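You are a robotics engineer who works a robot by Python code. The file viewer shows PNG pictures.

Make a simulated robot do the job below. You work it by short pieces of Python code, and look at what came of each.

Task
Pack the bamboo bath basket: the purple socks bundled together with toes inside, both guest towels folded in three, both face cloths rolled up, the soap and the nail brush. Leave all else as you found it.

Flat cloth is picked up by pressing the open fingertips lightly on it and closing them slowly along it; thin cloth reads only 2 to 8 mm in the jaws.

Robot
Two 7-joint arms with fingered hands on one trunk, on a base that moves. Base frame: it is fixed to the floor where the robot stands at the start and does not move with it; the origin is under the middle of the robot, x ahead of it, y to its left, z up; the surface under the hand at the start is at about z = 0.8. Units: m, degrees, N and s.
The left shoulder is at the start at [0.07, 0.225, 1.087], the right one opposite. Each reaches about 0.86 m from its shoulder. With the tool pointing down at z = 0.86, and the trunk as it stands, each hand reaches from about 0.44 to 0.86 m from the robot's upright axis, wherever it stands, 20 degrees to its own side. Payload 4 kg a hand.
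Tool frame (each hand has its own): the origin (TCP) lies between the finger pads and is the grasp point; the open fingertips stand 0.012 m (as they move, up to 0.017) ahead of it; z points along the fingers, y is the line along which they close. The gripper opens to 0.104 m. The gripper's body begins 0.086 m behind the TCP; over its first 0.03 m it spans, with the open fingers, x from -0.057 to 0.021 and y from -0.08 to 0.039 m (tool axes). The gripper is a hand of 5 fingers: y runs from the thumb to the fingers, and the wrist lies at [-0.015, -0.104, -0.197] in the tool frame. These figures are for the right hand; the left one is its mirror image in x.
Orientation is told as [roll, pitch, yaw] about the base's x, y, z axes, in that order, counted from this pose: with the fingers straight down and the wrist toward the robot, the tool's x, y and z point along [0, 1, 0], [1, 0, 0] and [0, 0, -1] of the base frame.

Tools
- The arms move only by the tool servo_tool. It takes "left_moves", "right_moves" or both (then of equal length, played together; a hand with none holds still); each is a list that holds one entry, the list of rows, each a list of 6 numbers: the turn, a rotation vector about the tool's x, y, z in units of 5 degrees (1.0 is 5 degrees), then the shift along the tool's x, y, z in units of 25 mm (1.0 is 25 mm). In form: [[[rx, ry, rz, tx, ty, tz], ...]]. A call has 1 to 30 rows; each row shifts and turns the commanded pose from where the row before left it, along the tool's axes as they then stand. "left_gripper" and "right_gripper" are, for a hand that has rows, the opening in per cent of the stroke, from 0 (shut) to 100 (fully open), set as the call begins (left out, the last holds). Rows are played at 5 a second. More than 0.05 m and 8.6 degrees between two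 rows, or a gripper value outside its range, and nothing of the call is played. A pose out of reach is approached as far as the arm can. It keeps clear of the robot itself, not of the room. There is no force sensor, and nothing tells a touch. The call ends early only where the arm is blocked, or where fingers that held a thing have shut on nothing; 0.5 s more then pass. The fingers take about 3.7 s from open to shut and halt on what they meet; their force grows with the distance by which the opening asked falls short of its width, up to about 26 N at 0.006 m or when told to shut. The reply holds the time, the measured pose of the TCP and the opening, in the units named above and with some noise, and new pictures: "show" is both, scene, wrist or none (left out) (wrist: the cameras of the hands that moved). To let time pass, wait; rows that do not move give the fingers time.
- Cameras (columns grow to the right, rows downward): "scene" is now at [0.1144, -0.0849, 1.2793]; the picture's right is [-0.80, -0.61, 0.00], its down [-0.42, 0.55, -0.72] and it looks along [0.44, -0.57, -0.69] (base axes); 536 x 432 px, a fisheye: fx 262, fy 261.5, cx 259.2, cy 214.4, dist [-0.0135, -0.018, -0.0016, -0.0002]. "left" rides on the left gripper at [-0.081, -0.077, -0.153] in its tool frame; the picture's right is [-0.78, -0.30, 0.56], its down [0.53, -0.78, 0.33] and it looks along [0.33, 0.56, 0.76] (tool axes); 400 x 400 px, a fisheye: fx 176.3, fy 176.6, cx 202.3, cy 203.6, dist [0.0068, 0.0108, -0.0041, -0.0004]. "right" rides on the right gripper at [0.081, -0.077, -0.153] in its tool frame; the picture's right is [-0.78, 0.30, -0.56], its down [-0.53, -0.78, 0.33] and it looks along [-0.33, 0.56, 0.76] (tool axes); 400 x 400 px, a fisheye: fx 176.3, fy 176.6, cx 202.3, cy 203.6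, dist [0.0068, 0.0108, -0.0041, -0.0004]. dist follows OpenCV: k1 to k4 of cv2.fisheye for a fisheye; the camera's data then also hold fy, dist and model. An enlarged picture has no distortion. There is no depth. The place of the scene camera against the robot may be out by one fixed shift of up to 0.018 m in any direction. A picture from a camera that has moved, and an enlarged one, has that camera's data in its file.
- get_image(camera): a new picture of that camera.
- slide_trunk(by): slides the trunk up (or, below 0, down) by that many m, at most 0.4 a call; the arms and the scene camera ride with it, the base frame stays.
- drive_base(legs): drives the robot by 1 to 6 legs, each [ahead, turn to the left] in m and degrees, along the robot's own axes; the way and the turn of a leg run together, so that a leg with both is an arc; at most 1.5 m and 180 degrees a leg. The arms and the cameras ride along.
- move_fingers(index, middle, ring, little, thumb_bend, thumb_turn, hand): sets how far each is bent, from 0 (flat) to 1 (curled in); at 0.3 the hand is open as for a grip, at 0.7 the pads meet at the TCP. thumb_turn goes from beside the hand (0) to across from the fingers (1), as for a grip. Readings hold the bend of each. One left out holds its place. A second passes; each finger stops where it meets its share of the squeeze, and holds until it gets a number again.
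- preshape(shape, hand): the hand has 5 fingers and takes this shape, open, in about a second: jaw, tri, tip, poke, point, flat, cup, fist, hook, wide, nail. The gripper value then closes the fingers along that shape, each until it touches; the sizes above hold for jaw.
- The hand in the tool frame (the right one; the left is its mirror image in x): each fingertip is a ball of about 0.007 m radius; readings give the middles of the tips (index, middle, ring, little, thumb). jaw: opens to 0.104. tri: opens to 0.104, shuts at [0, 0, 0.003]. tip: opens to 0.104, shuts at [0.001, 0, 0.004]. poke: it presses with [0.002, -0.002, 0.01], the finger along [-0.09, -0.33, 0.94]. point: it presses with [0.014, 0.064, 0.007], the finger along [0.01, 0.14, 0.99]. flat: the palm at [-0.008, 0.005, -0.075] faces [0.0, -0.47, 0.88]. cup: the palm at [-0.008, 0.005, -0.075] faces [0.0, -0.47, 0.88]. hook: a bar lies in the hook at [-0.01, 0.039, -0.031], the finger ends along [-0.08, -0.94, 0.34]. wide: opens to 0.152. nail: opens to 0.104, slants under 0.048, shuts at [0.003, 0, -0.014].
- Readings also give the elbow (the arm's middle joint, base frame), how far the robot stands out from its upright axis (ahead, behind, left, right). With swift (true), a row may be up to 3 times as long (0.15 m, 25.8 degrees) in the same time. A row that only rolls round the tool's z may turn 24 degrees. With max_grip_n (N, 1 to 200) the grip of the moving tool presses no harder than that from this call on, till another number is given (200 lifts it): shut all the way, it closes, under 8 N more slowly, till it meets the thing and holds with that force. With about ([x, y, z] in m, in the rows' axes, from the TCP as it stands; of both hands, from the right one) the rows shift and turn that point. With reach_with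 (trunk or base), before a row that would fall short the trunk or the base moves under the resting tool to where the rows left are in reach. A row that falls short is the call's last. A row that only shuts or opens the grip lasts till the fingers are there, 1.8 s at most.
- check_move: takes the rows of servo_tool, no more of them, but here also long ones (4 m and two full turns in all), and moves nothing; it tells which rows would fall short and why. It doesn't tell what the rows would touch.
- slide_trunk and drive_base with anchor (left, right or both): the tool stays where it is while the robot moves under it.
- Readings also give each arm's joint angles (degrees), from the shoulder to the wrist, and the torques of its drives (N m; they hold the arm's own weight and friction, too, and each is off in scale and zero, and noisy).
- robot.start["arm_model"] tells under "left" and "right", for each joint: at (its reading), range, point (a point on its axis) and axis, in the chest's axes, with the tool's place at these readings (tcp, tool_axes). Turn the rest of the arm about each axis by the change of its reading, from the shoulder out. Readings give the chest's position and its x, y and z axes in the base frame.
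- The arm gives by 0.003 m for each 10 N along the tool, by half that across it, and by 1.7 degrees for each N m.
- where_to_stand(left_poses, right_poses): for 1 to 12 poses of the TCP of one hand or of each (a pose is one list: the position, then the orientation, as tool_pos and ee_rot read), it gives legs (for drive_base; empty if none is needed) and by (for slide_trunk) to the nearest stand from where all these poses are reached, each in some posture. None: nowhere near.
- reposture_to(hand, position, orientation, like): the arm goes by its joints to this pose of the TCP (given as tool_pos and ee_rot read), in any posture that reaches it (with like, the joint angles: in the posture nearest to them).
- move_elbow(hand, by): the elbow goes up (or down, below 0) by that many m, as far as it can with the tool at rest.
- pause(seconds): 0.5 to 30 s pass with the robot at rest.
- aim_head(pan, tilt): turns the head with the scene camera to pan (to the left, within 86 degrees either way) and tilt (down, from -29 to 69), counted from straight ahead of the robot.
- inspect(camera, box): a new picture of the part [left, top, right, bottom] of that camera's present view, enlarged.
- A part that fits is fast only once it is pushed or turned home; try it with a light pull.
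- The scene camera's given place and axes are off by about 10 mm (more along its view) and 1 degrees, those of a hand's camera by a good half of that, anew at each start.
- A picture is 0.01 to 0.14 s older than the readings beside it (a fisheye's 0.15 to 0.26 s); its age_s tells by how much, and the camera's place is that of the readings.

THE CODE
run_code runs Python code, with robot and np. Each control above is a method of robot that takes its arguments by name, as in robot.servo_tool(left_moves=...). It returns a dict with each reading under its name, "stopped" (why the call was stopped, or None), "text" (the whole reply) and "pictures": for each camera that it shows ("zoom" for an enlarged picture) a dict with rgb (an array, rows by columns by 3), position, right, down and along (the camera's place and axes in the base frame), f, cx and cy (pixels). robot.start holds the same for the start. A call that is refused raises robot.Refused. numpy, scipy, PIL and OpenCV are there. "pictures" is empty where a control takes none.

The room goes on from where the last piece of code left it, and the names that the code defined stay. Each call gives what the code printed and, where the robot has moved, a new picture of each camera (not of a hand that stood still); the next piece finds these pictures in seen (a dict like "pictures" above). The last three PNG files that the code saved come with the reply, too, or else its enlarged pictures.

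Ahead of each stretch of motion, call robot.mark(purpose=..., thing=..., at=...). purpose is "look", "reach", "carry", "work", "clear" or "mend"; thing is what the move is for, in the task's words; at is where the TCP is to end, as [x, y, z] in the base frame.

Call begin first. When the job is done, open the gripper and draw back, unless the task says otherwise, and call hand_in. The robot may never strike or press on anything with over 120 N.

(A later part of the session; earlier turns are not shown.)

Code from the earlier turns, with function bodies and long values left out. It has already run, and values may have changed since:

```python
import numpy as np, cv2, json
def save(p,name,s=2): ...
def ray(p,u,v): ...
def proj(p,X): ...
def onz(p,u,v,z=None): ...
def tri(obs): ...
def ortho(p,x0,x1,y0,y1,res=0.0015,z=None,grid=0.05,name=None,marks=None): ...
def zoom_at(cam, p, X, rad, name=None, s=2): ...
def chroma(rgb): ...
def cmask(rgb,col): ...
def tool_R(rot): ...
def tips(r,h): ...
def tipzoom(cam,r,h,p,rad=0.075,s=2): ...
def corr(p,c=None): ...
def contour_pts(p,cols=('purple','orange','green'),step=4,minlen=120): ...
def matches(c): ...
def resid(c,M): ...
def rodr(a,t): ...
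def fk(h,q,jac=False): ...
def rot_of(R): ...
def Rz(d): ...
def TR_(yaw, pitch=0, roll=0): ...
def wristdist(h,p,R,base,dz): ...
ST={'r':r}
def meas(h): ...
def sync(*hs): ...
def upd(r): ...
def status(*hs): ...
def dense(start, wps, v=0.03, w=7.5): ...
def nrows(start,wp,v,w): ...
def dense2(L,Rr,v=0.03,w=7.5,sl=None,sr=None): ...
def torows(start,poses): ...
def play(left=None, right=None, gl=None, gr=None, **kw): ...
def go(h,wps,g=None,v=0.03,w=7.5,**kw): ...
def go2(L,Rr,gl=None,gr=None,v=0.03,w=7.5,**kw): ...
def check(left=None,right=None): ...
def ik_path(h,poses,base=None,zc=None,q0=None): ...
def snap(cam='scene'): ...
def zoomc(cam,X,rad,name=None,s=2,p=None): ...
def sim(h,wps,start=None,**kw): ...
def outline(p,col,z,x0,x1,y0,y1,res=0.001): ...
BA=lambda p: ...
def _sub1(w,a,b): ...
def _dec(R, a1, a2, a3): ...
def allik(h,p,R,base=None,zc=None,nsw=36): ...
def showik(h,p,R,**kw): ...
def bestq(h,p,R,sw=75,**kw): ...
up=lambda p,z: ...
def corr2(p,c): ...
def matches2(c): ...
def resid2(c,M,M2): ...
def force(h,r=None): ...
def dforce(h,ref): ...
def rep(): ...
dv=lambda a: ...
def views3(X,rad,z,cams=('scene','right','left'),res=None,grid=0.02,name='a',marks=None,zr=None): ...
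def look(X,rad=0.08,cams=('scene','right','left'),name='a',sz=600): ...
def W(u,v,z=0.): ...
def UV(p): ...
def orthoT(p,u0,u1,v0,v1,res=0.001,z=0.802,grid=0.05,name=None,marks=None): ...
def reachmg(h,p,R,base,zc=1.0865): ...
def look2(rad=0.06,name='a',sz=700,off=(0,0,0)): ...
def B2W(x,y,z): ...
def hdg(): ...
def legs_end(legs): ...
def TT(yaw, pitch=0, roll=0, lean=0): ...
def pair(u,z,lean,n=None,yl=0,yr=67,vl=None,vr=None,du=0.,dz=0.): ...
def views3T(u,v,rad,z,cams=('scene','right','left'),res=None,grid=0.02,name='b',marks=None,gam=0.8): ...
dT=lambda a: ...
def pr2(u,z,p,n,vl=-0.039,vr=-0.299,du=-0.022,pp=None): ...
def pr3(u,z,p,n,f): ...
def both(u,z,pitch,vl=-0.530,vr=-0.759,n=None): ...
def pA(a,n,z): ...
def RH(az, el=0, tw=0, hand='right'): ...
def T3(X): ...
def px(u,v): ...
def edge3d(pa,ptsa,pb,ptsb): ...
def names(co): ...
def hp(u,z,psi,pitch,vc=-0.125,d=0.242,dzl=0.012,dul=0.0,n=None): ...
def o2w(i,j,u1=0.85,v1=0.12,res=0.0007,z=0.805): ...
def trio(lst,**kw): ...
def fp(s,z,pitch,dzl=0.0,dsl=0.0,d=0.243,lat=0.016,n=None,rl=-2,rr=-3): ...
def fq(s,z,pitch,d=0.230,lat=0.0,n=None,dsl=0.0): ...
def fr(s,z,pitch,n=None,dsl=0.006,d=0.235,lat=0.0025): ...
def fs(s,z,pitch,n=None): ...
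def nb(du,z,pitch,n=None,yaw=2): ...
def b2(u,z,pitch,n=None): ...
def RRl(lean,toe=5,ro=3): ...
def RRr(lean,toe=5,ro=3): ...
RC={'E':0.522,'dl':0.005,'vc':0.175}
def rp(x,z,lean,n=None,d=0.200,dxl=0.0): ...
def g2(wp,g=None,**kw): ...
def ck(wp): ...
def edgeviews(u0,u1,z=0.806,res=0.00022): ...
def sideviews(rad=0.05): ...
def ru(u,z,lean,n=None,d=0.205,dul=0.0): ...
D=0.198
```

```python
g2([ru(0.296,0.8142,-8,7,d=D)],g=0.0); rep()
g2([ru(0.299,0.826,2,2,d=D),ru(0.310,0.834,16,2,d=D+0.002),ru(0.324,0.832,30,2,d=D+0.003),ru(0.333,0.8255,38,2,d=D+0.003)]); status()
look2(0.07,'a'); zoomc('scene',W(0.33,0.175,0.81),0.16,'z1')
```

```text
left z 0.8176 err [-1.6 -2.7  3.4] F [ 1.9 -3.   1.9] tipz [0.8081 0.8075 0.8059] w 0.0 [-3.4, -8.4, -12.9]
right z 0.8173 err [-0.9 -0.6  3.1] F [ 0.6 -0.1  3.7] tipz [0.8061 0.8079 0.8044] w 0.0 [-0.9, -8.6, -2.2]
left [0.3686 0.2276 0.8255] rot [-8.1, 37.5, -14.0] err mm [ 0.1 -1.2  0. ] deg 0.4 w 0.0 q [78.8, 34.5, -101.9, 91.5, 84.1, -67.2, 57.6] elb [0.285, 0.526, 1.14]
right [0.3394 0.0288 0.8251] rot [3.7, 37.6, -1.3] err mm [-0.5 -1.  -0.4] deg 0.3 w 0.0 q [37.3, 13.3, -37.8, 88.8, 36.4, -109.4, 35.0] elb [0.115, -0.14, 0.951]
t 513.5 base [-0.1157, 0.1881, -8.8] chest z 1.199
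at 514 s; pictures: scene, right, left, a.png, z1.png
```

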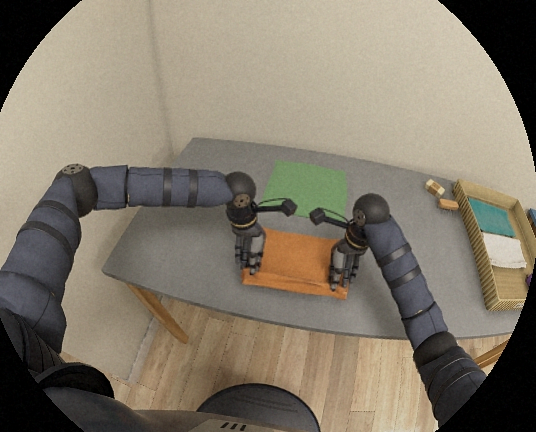

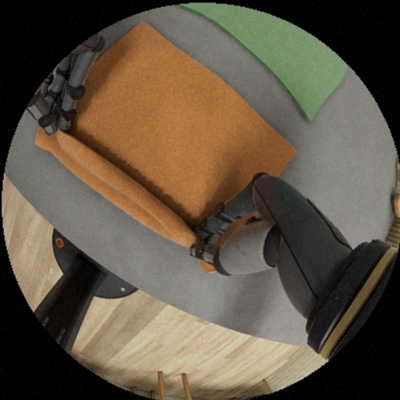

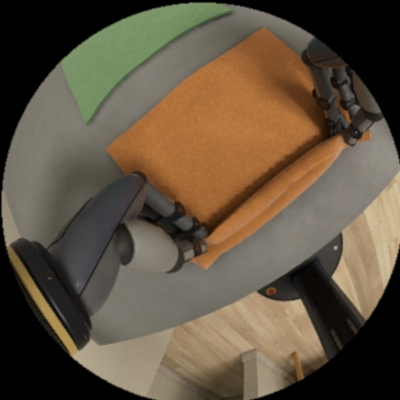

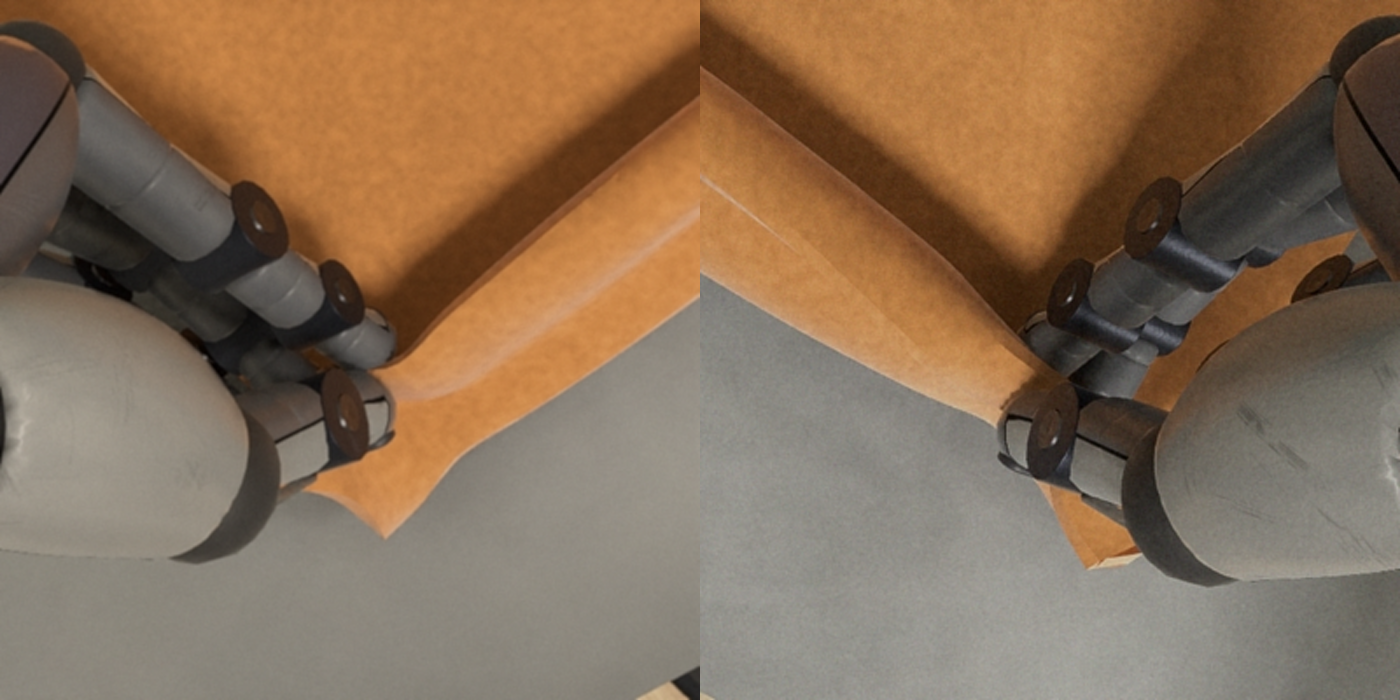

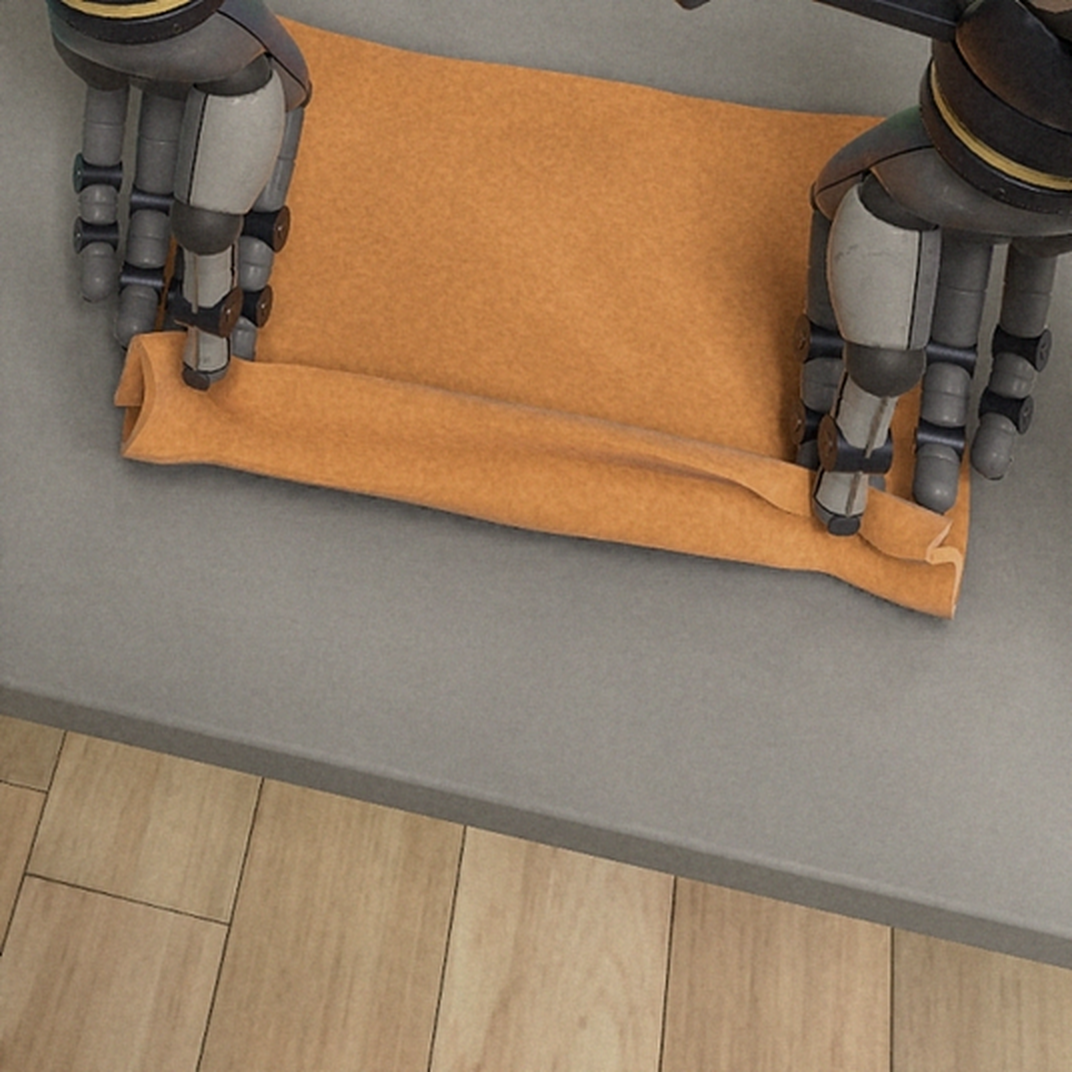

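```python
zoomc('scene',W(0.305,0.062,0.815),0.04,'z1'); zoomc('scene',W(0.305,0.31,0.815),0.04,'z2')
orthoT(snap('scene'),0.22,0.54,0.01,0.35,res=0.0004,z=0.808,grid=0.02,name='o1')
```

```text
at 514 s; pictures: z1.png, z2.png, o1.png
```

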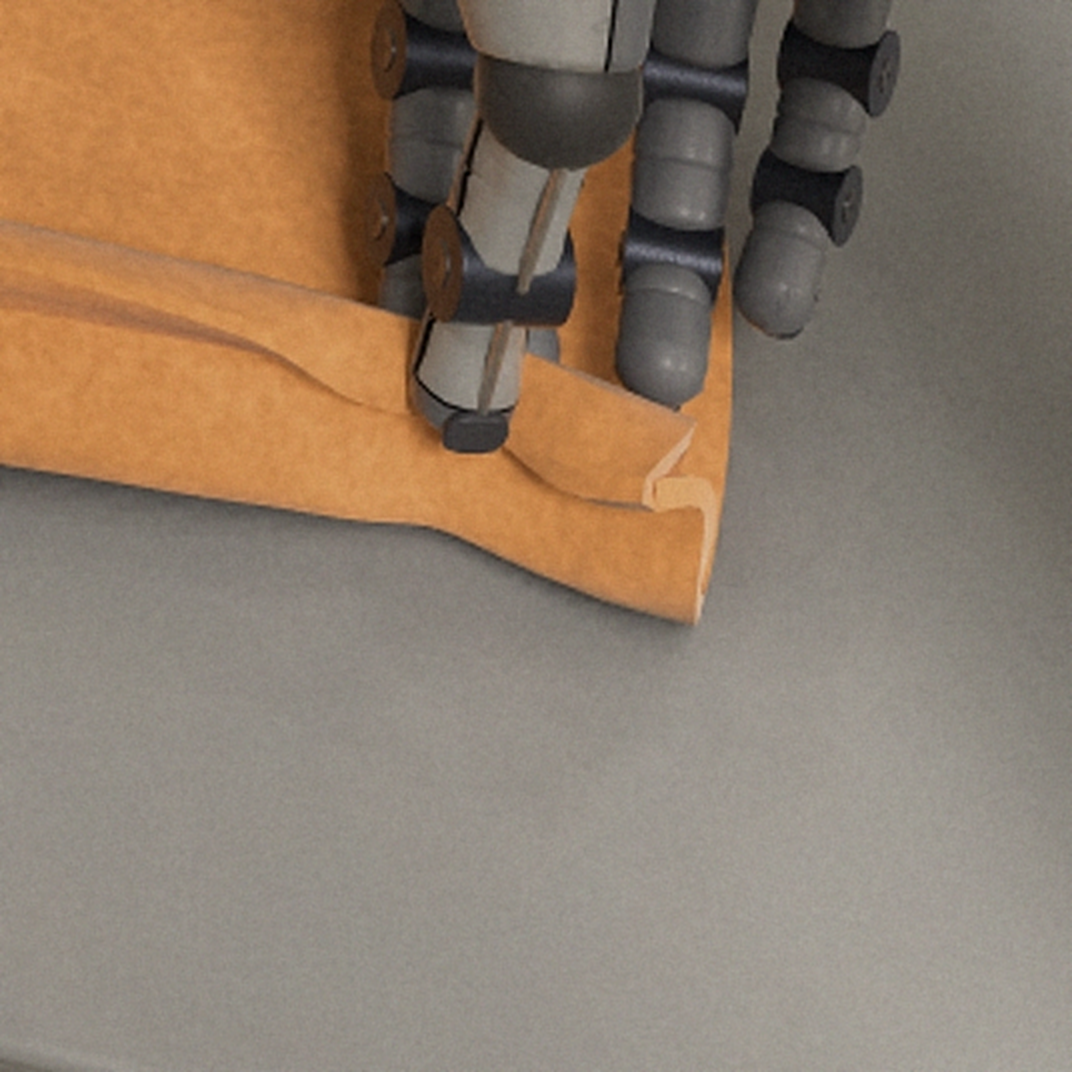

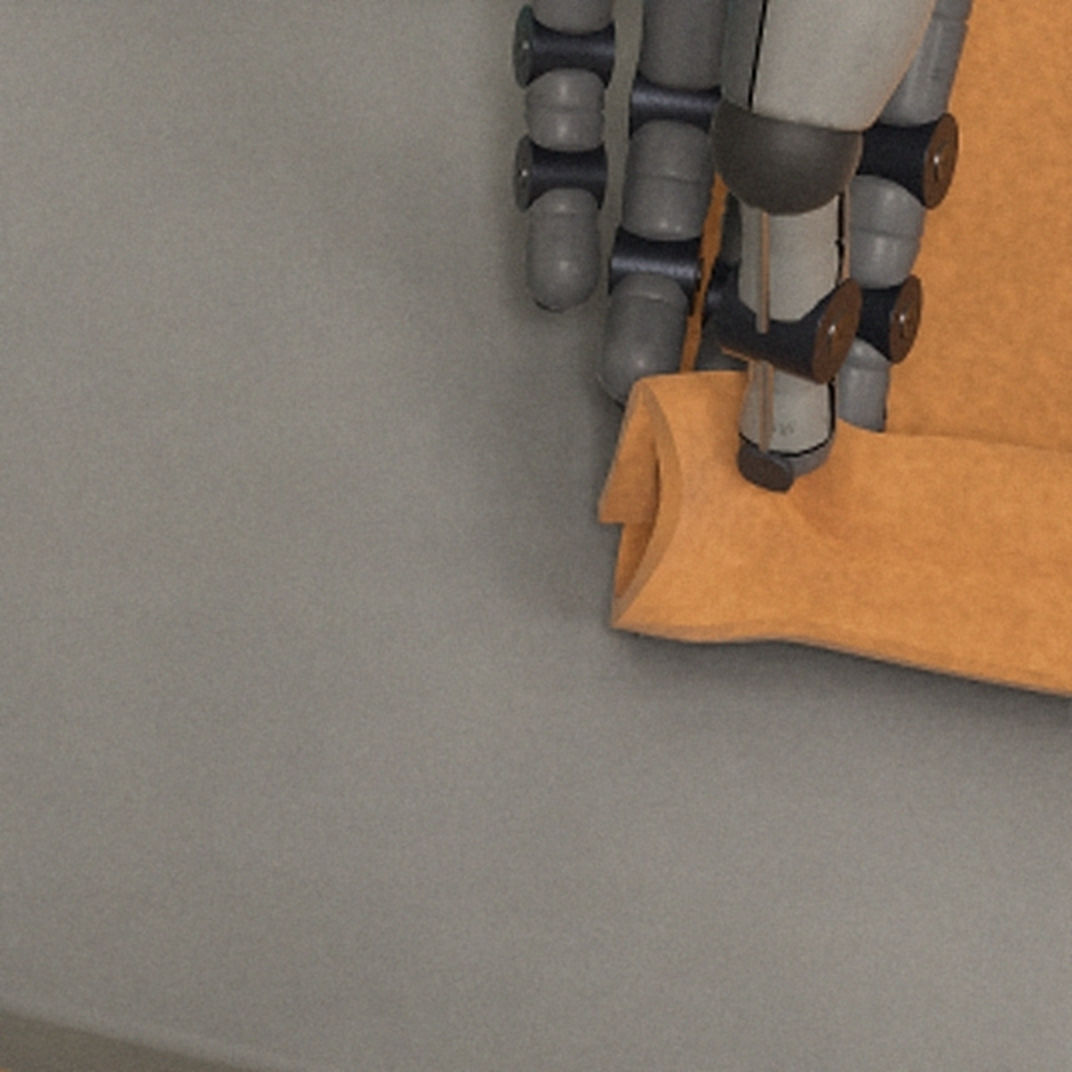

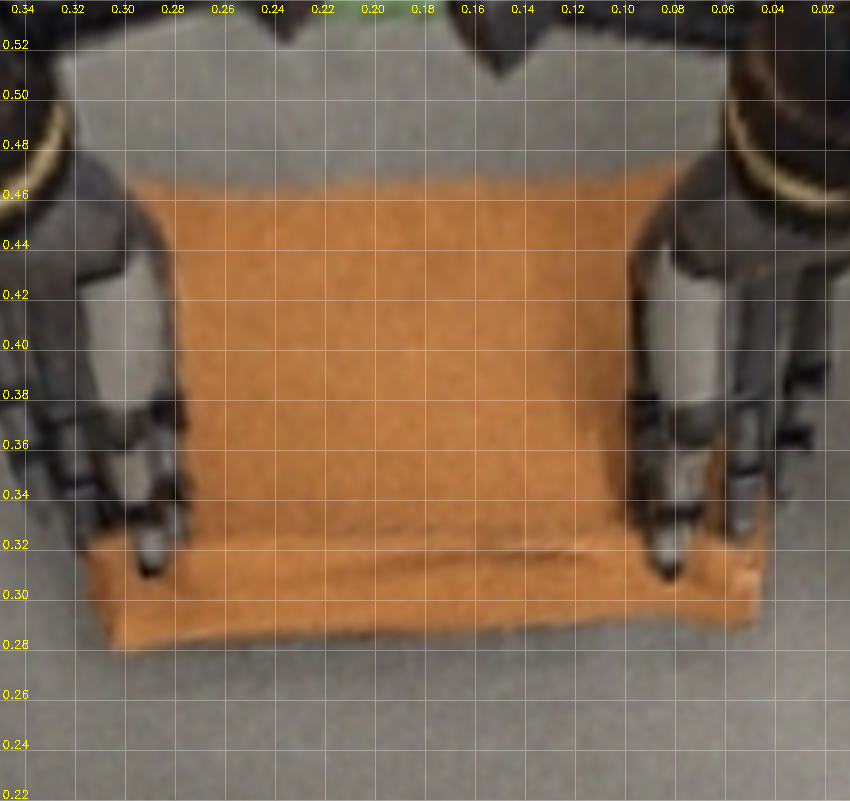

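```python
robot.mark(purpose='mend',thing='orange face cloth',at=[float(x) for x in ru(0.296,0.816,-8)[1][0]])
g2([ru(0.322,0.832,28,2,d=D+0.003),ru(0.308,0.833,14,2,d=D+0.002),ru(0.298,0.826,2,2,d=D),ru(0.295,0.8185,-6,2,d=D)])
go('right',[ru(0.297,0.8185,-8,4,d=D)[1],ru(0.295,0.832,-8,2,d=D)[1]],g=0.030); status()
look2(0.06,'a'); zoomc('scene',W(0.30,0.175,0.81),0.16,'z1')
orthoT(snap('right'),0.25,0.36,0.015,0.155,res=0.00022,z=0.812,grid=0.01,name='o_right')
print([[float(x) for x in T3(t)] for t in np.array(tips(ST['r'],'right'))[[0,1,2,4]]])
```

```text
left [0.3307 0.2307 0.8209] rot [-3.7, -6.1, -12.4] err mm [ 0.1 -1.6  2.4] deg 0.3 w 0.0 q [70.1, 43.8, -110.8, 127.1, 11.0, -73.0, 102.5] elb [0.249, 0.576, 1.106]
right [0.3016 0.0347 0.8318] rot [-0.7, -8.1, -2.6] err mm [-0.9 -1.6 -0.2] deg 0.1 w 0.0316 q [16.2, 29.2, -50.7, 126.9, -3.7, -84.1, 51.6] elb [-0.011, -0.206, 0.918]
t 517.1 base [-0.1157, 0.1881, -8.8] chest z 1.1983
[[0.3161, 0.0818, 0.8314], [0.3175, 0.0647, 0.8314], [0.3186, 0.0484, 0.8353], [0.2717, 0.0718, 0.8253]]
at 517 s; pictures: scene, right, left, a.png, z1.png, o_right.png
```

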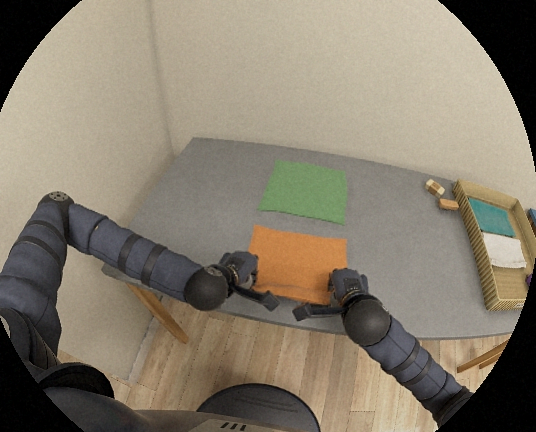

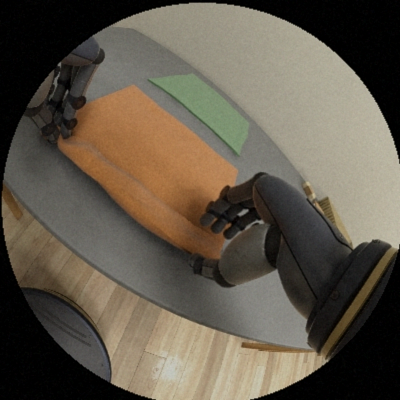

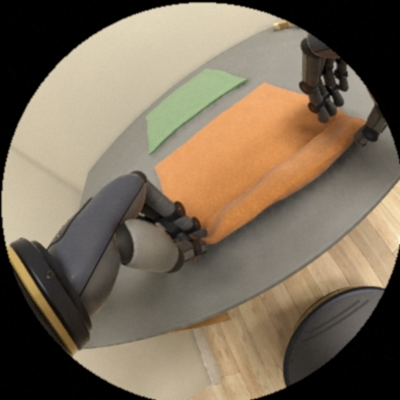

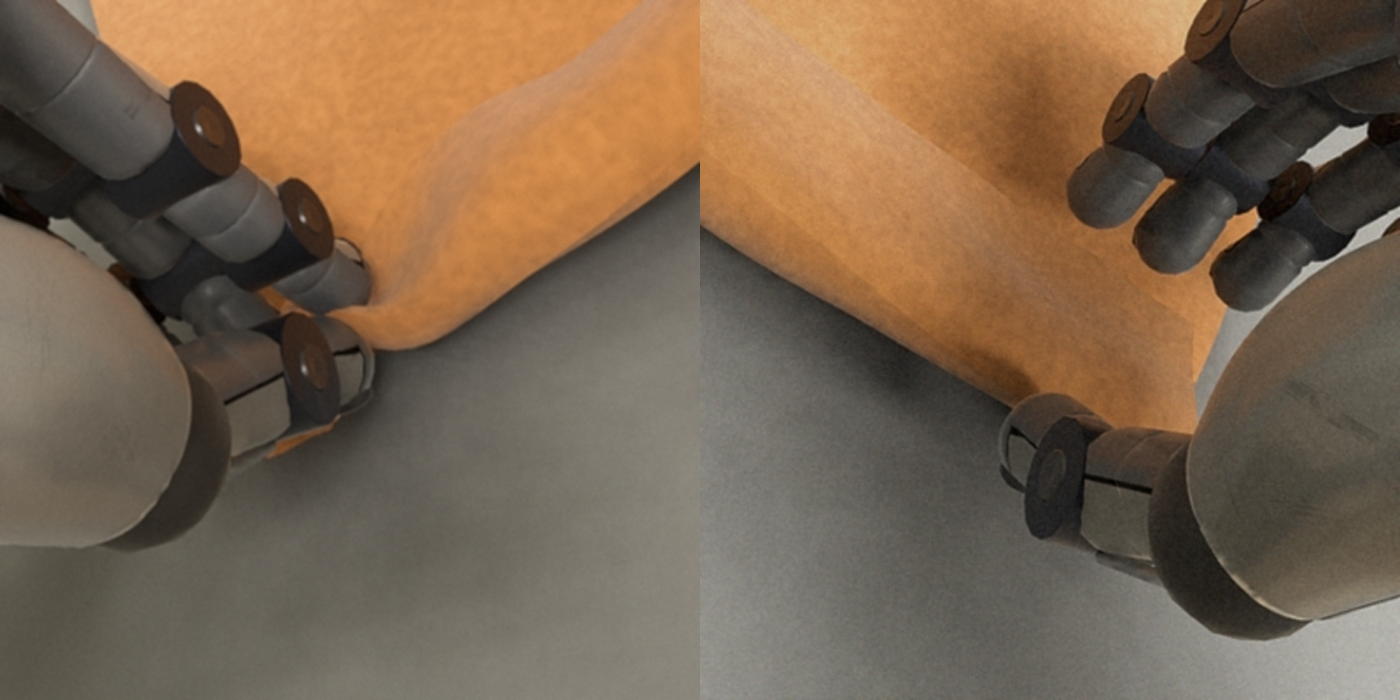

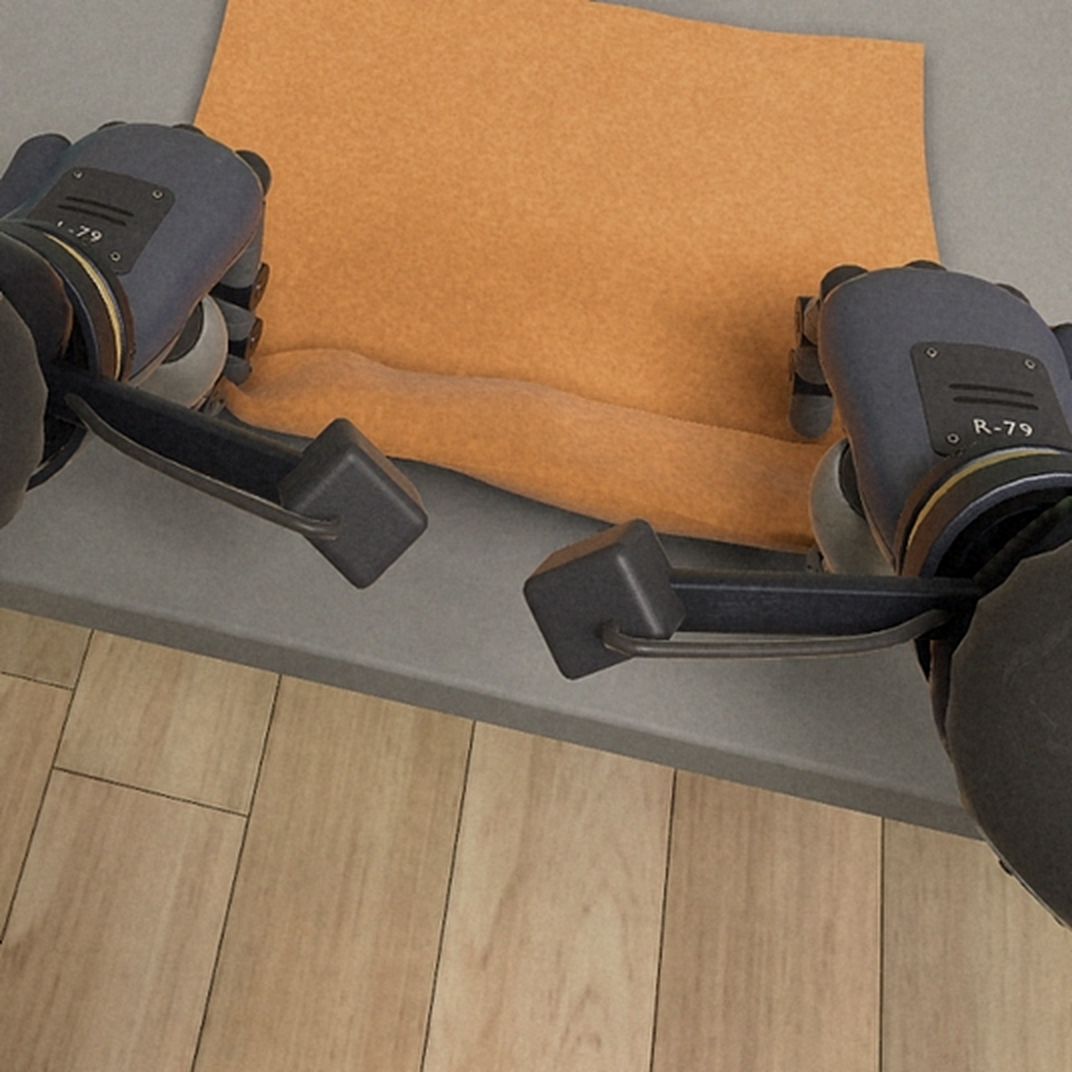

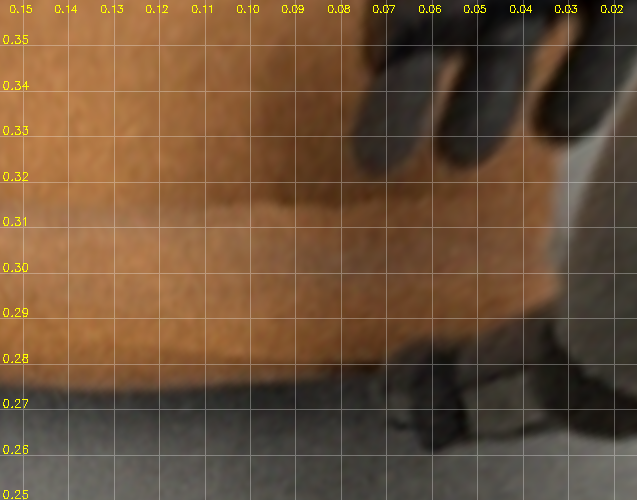

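```python
go('right',[ru(0.287,0.828,-12,2,d=D)[1],ru(0.287,0.8135,-12,3,d=D)[1]],g=0.025); rep()
zoomc('right',meas('right')[0],0.05,'z1'); zoomc('left',meas('right')[0],0.04,'z2')
```

```text
left z 0.821 err [-0.  -1.5  2.5] F [ 2.2 -0.5  3.1] tipz [0.8106 0.8104 0.8102] w 0.0 [-3.7, -6.2, -12.4]
right z 0.8164 err [-1.3 -0.7  2.9] F [2.5 0.6 2.8] tipz [0.8096 0.81   0.803 ] w 0.0242 [-1.0, -12.1, -2.5]
at 519 s; pictures: scene, right, z1.png, z2.png
```

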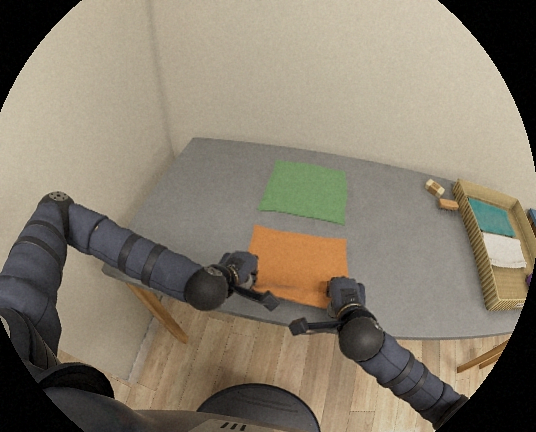

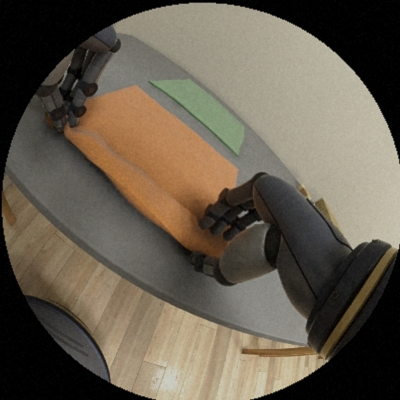

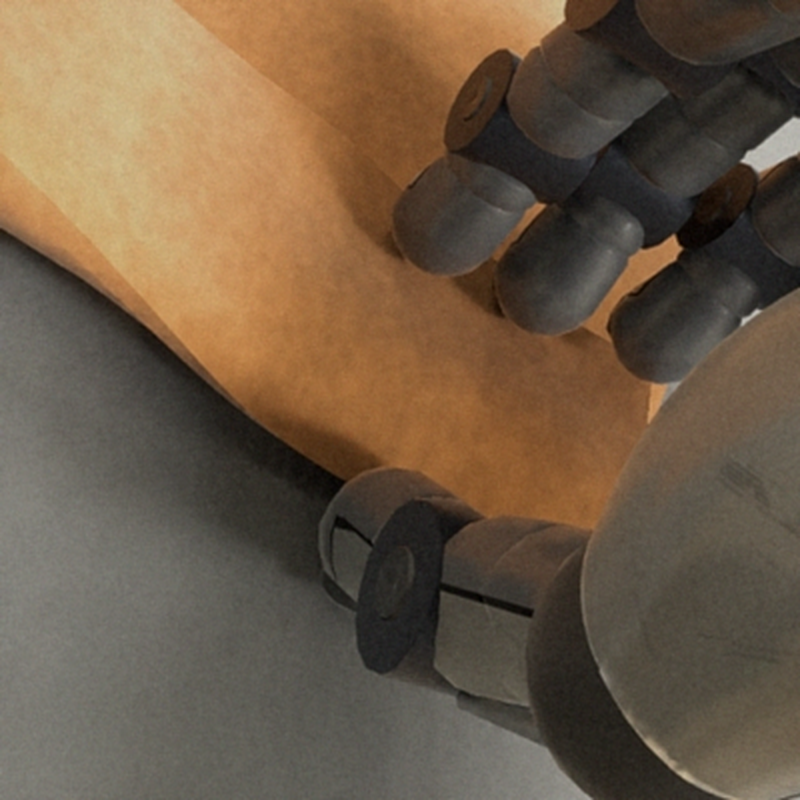

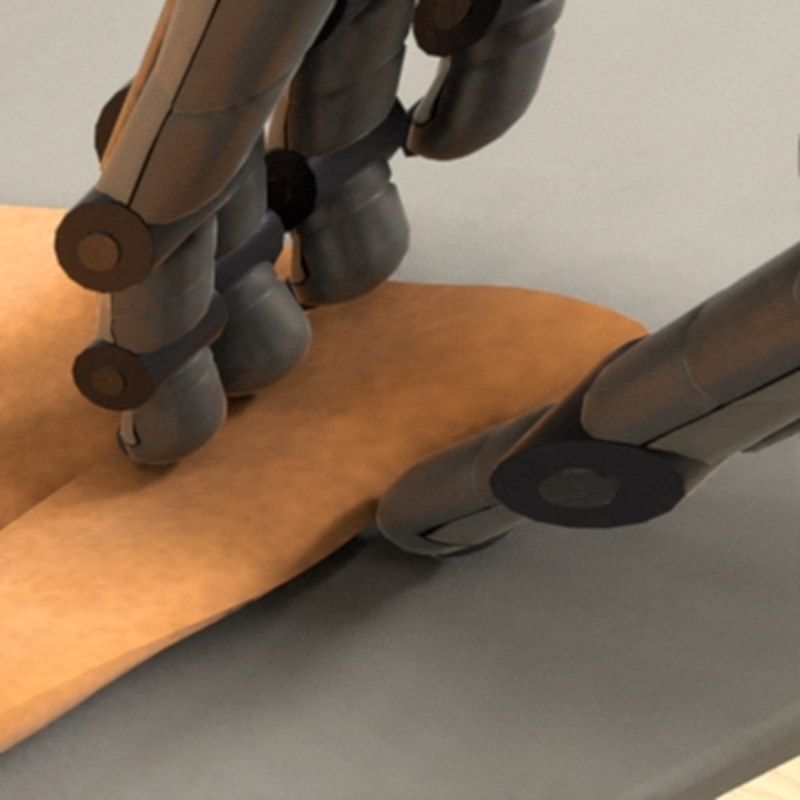

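```python
go('right',[ru(0.2965,0.8135,-9,7,d=D)[1]],g=0.0)
robot.mark(purpose='work',thing='orange face cloth',at=[float(x) for x in ru(0.333,0.825,38)[1][0]])
g2([ru(0.299,0.826,2,2,d=D),ru(0.310,0.834,16,2,d=D+0.002),ru(0.324,0.832,30,2,d=D+0.003),ru(0.333,0.8255,38,2,d=D+0.003)]); status()
look2(0.07,'a'); zoomc('scene',W(0.33,0.175,0.81),0.16,'z1'); zoomc('scene',W(0.305,0.062,0.815),0.04,'z2')
```

```text
left [0.3687 0.2277 0.8261] rot [-8.1, 37.5, -14.2] err mm [ 0.2 -1.1  0.6] deg 0.4 w 0.0 q [80.3, 34.3, -103.8, 91.4, 85.4, -66.0, 57.5] elb [0.2871, 0.525, 1.146]
right [0.3387 0.0291 0.8259] rot [3.6, 37.7, -1.3] err mm [-1.2 -0.7  0.4] deg 0.3 w 0.0 q [39.2, 15.3, -41.1, 88.8, 40.0, -107.9, 37.4] elb [0.119, -0.152, 0.959]
t 522.3 base [-0.1157, 0.1881, -8.8] chest z 1.1988
at 522 s; pictures: scene, right, left, a.png, z1.png, z2.png
```

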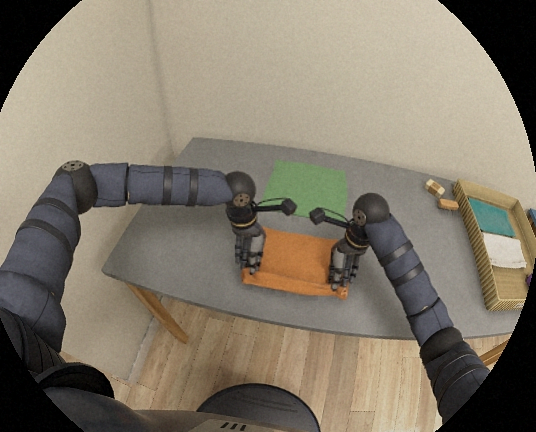

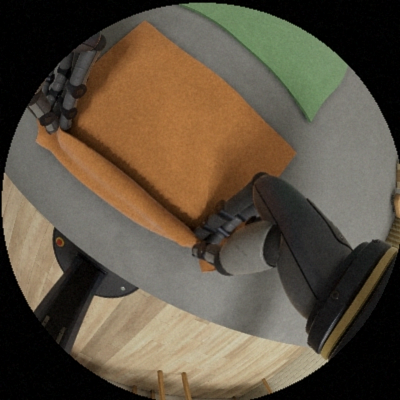

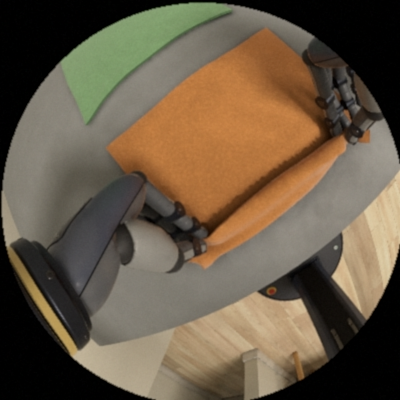

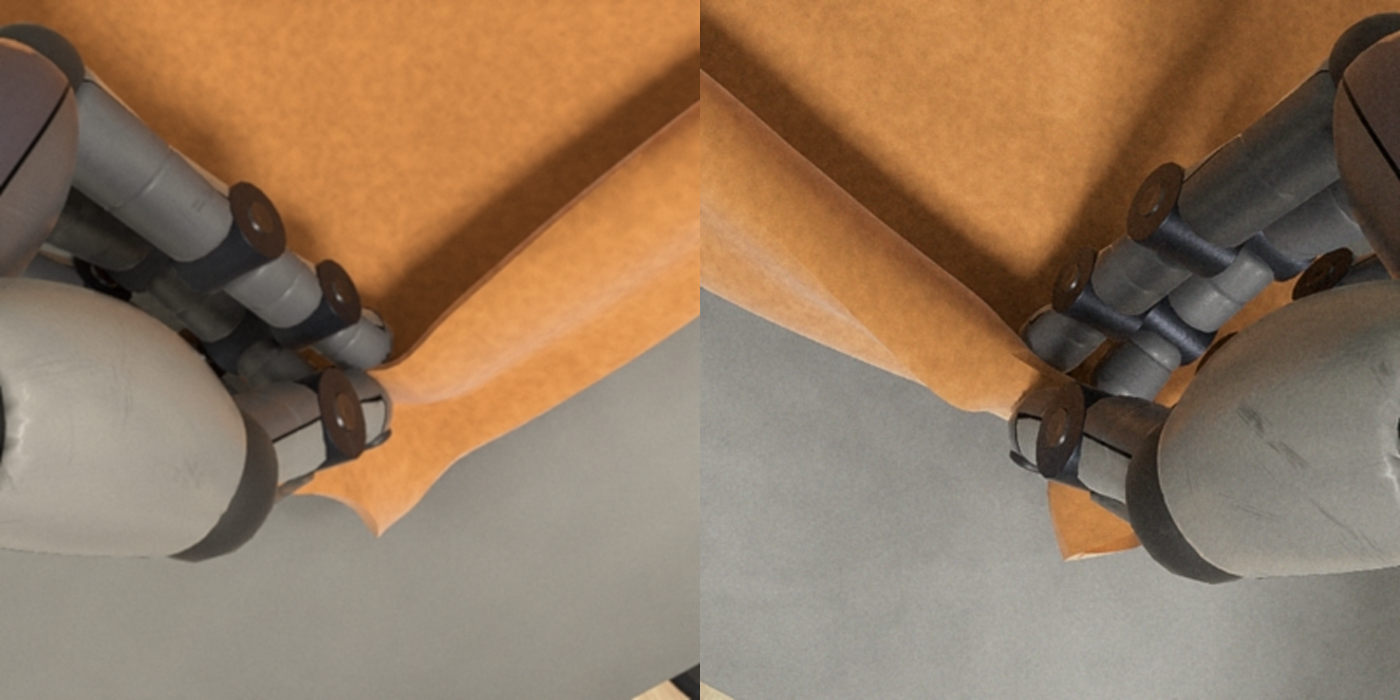

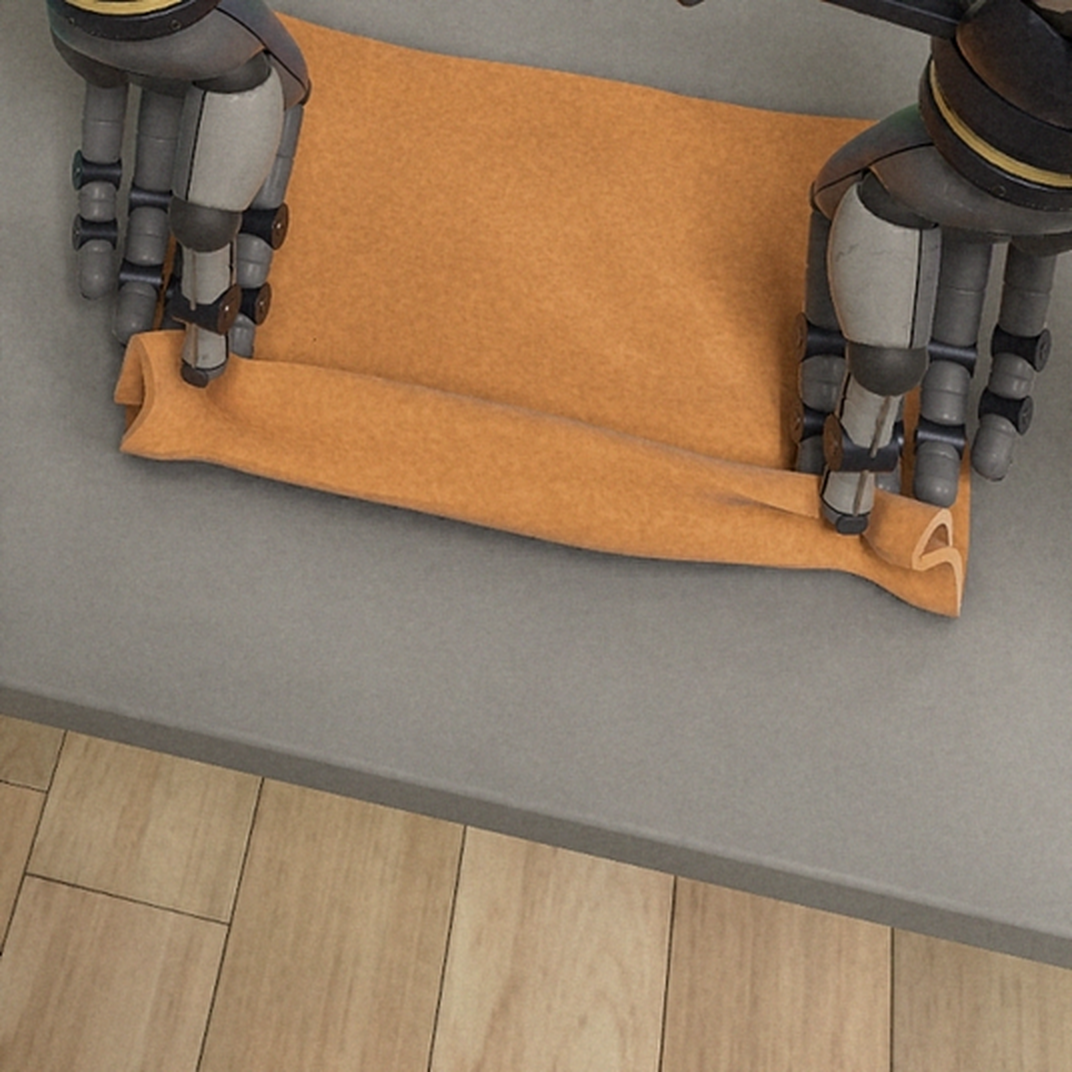

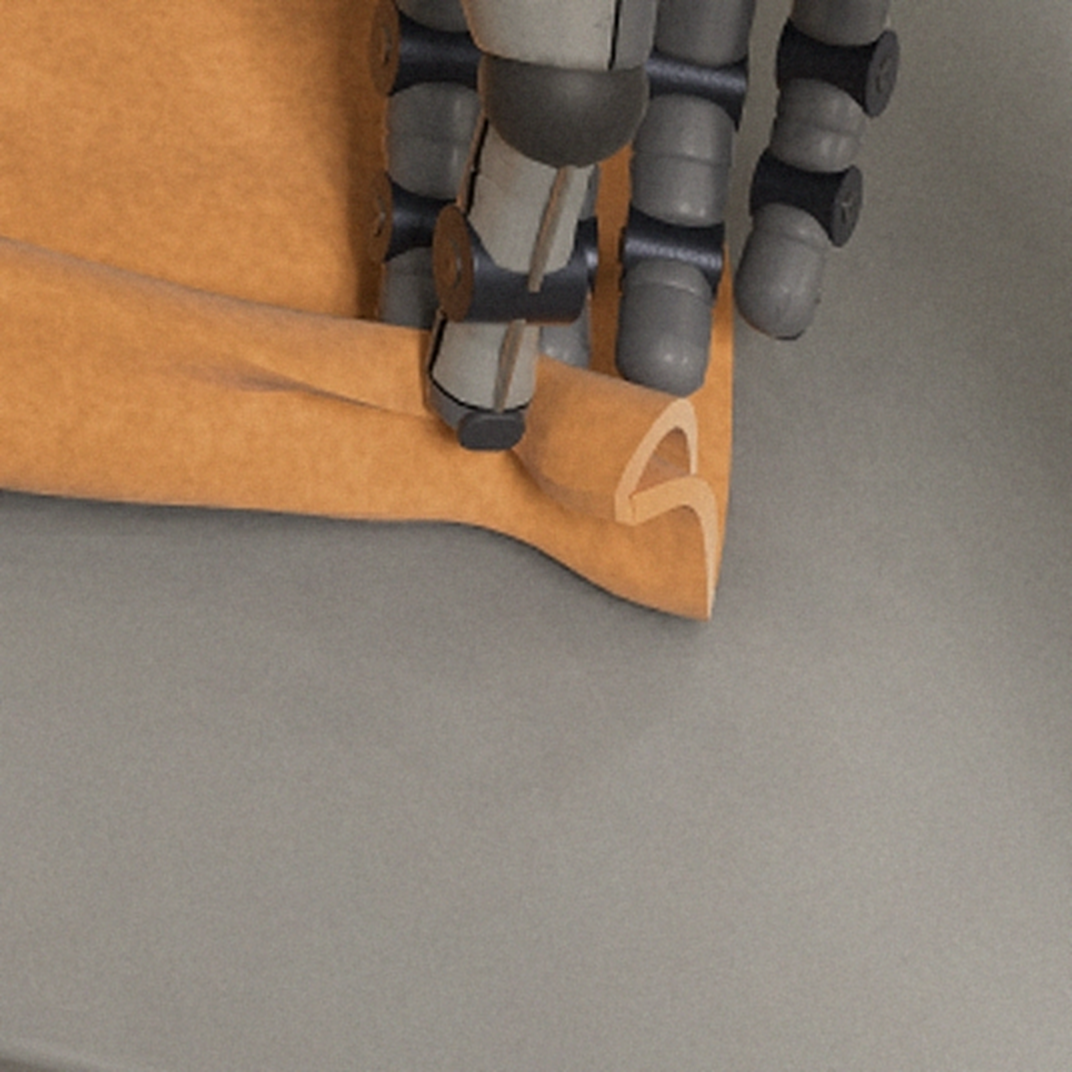

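```python
g2([ru(0.345,0.8245,38,2,d=D+0.003)])
g2([ru(0.348,0.8245,24,2,d=D+0.003),ru(0.351,0.8235,8,3,d=D+0.002)],g=0.022); status()
look2(0.07,'a'); zoomc('scene',W(0.33,0.175,0.81),0.16,'z1')
for h in ('left','right'): print(h,[[float(x) for x in T3(t)] for t in np.array(tips(ST['r'],h))[[0,1,2,4]]])
def bandviews(u0,u1,z=0.815,res=0.0003):
    from PIL import Image as I_
    for c,(v0,v1) in (('left',(RC['vc']-0.04,RC['vc']+0.16)),('right',(RC['vc']-0.16,RC['vc']+0.04))):
        orthoT(snap(c),u0,u1,v0,v1,res=res,z=z,grid=0.01,name='o_'+c)
    a=I_.open('o_left.png'); b=I_.open('o_right.png'); im=I_.new('RGB',(a.width+b.width+10,a.height)); im.paste(a,(0,0)); im.paste(b,(a.width+10,0))
    import os; os.remove('o_left.png'); os.remove('o_right.png'); im.save('bv.png')
bandviews(0.28,0.40)
```

```text
left [0.3867 0.2245 0.8244] rot [-4.7, 7.9, -12.7] err mm [ 0.4 -1.4  0.9] deg 0.1 w 0.023 q [79.9, 40.3, -109.0, 111.5, 41.8, -59.6, 86.9] elb [0.271, 0.557, 1.146]
right [0.3566 0.0275 0.8239] rot [0.9, 8.0, -2.4] err mm [-1.2 -0.4  0.4] deg 0.2 w 0.0199 q [29.5, 23.3, -45.7, 109.5, 19.0, -89.9, 43.9] elb [0.062, -0.187, 0.937]
t 524.9 base [-0.1157, 0.1881, -8.8] chest z 1.1986
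left [[0.3705, 0.2658, 0.8178], [0.3718, 0.2831, 0.8165], [0.3735, 0.3006, 0.8196], [0.3349, 0.275, 0.8241]]
right [[0.3614, 0.0817, 0.8187], [0.3662, 0.065, 0.8184], [0.3666, 0.0474, 0.8216], [0.3419, 0.0747, 0.8245]]
at 526 s; pictures: scene, right, left, a.png, z1.png, bv.png
```

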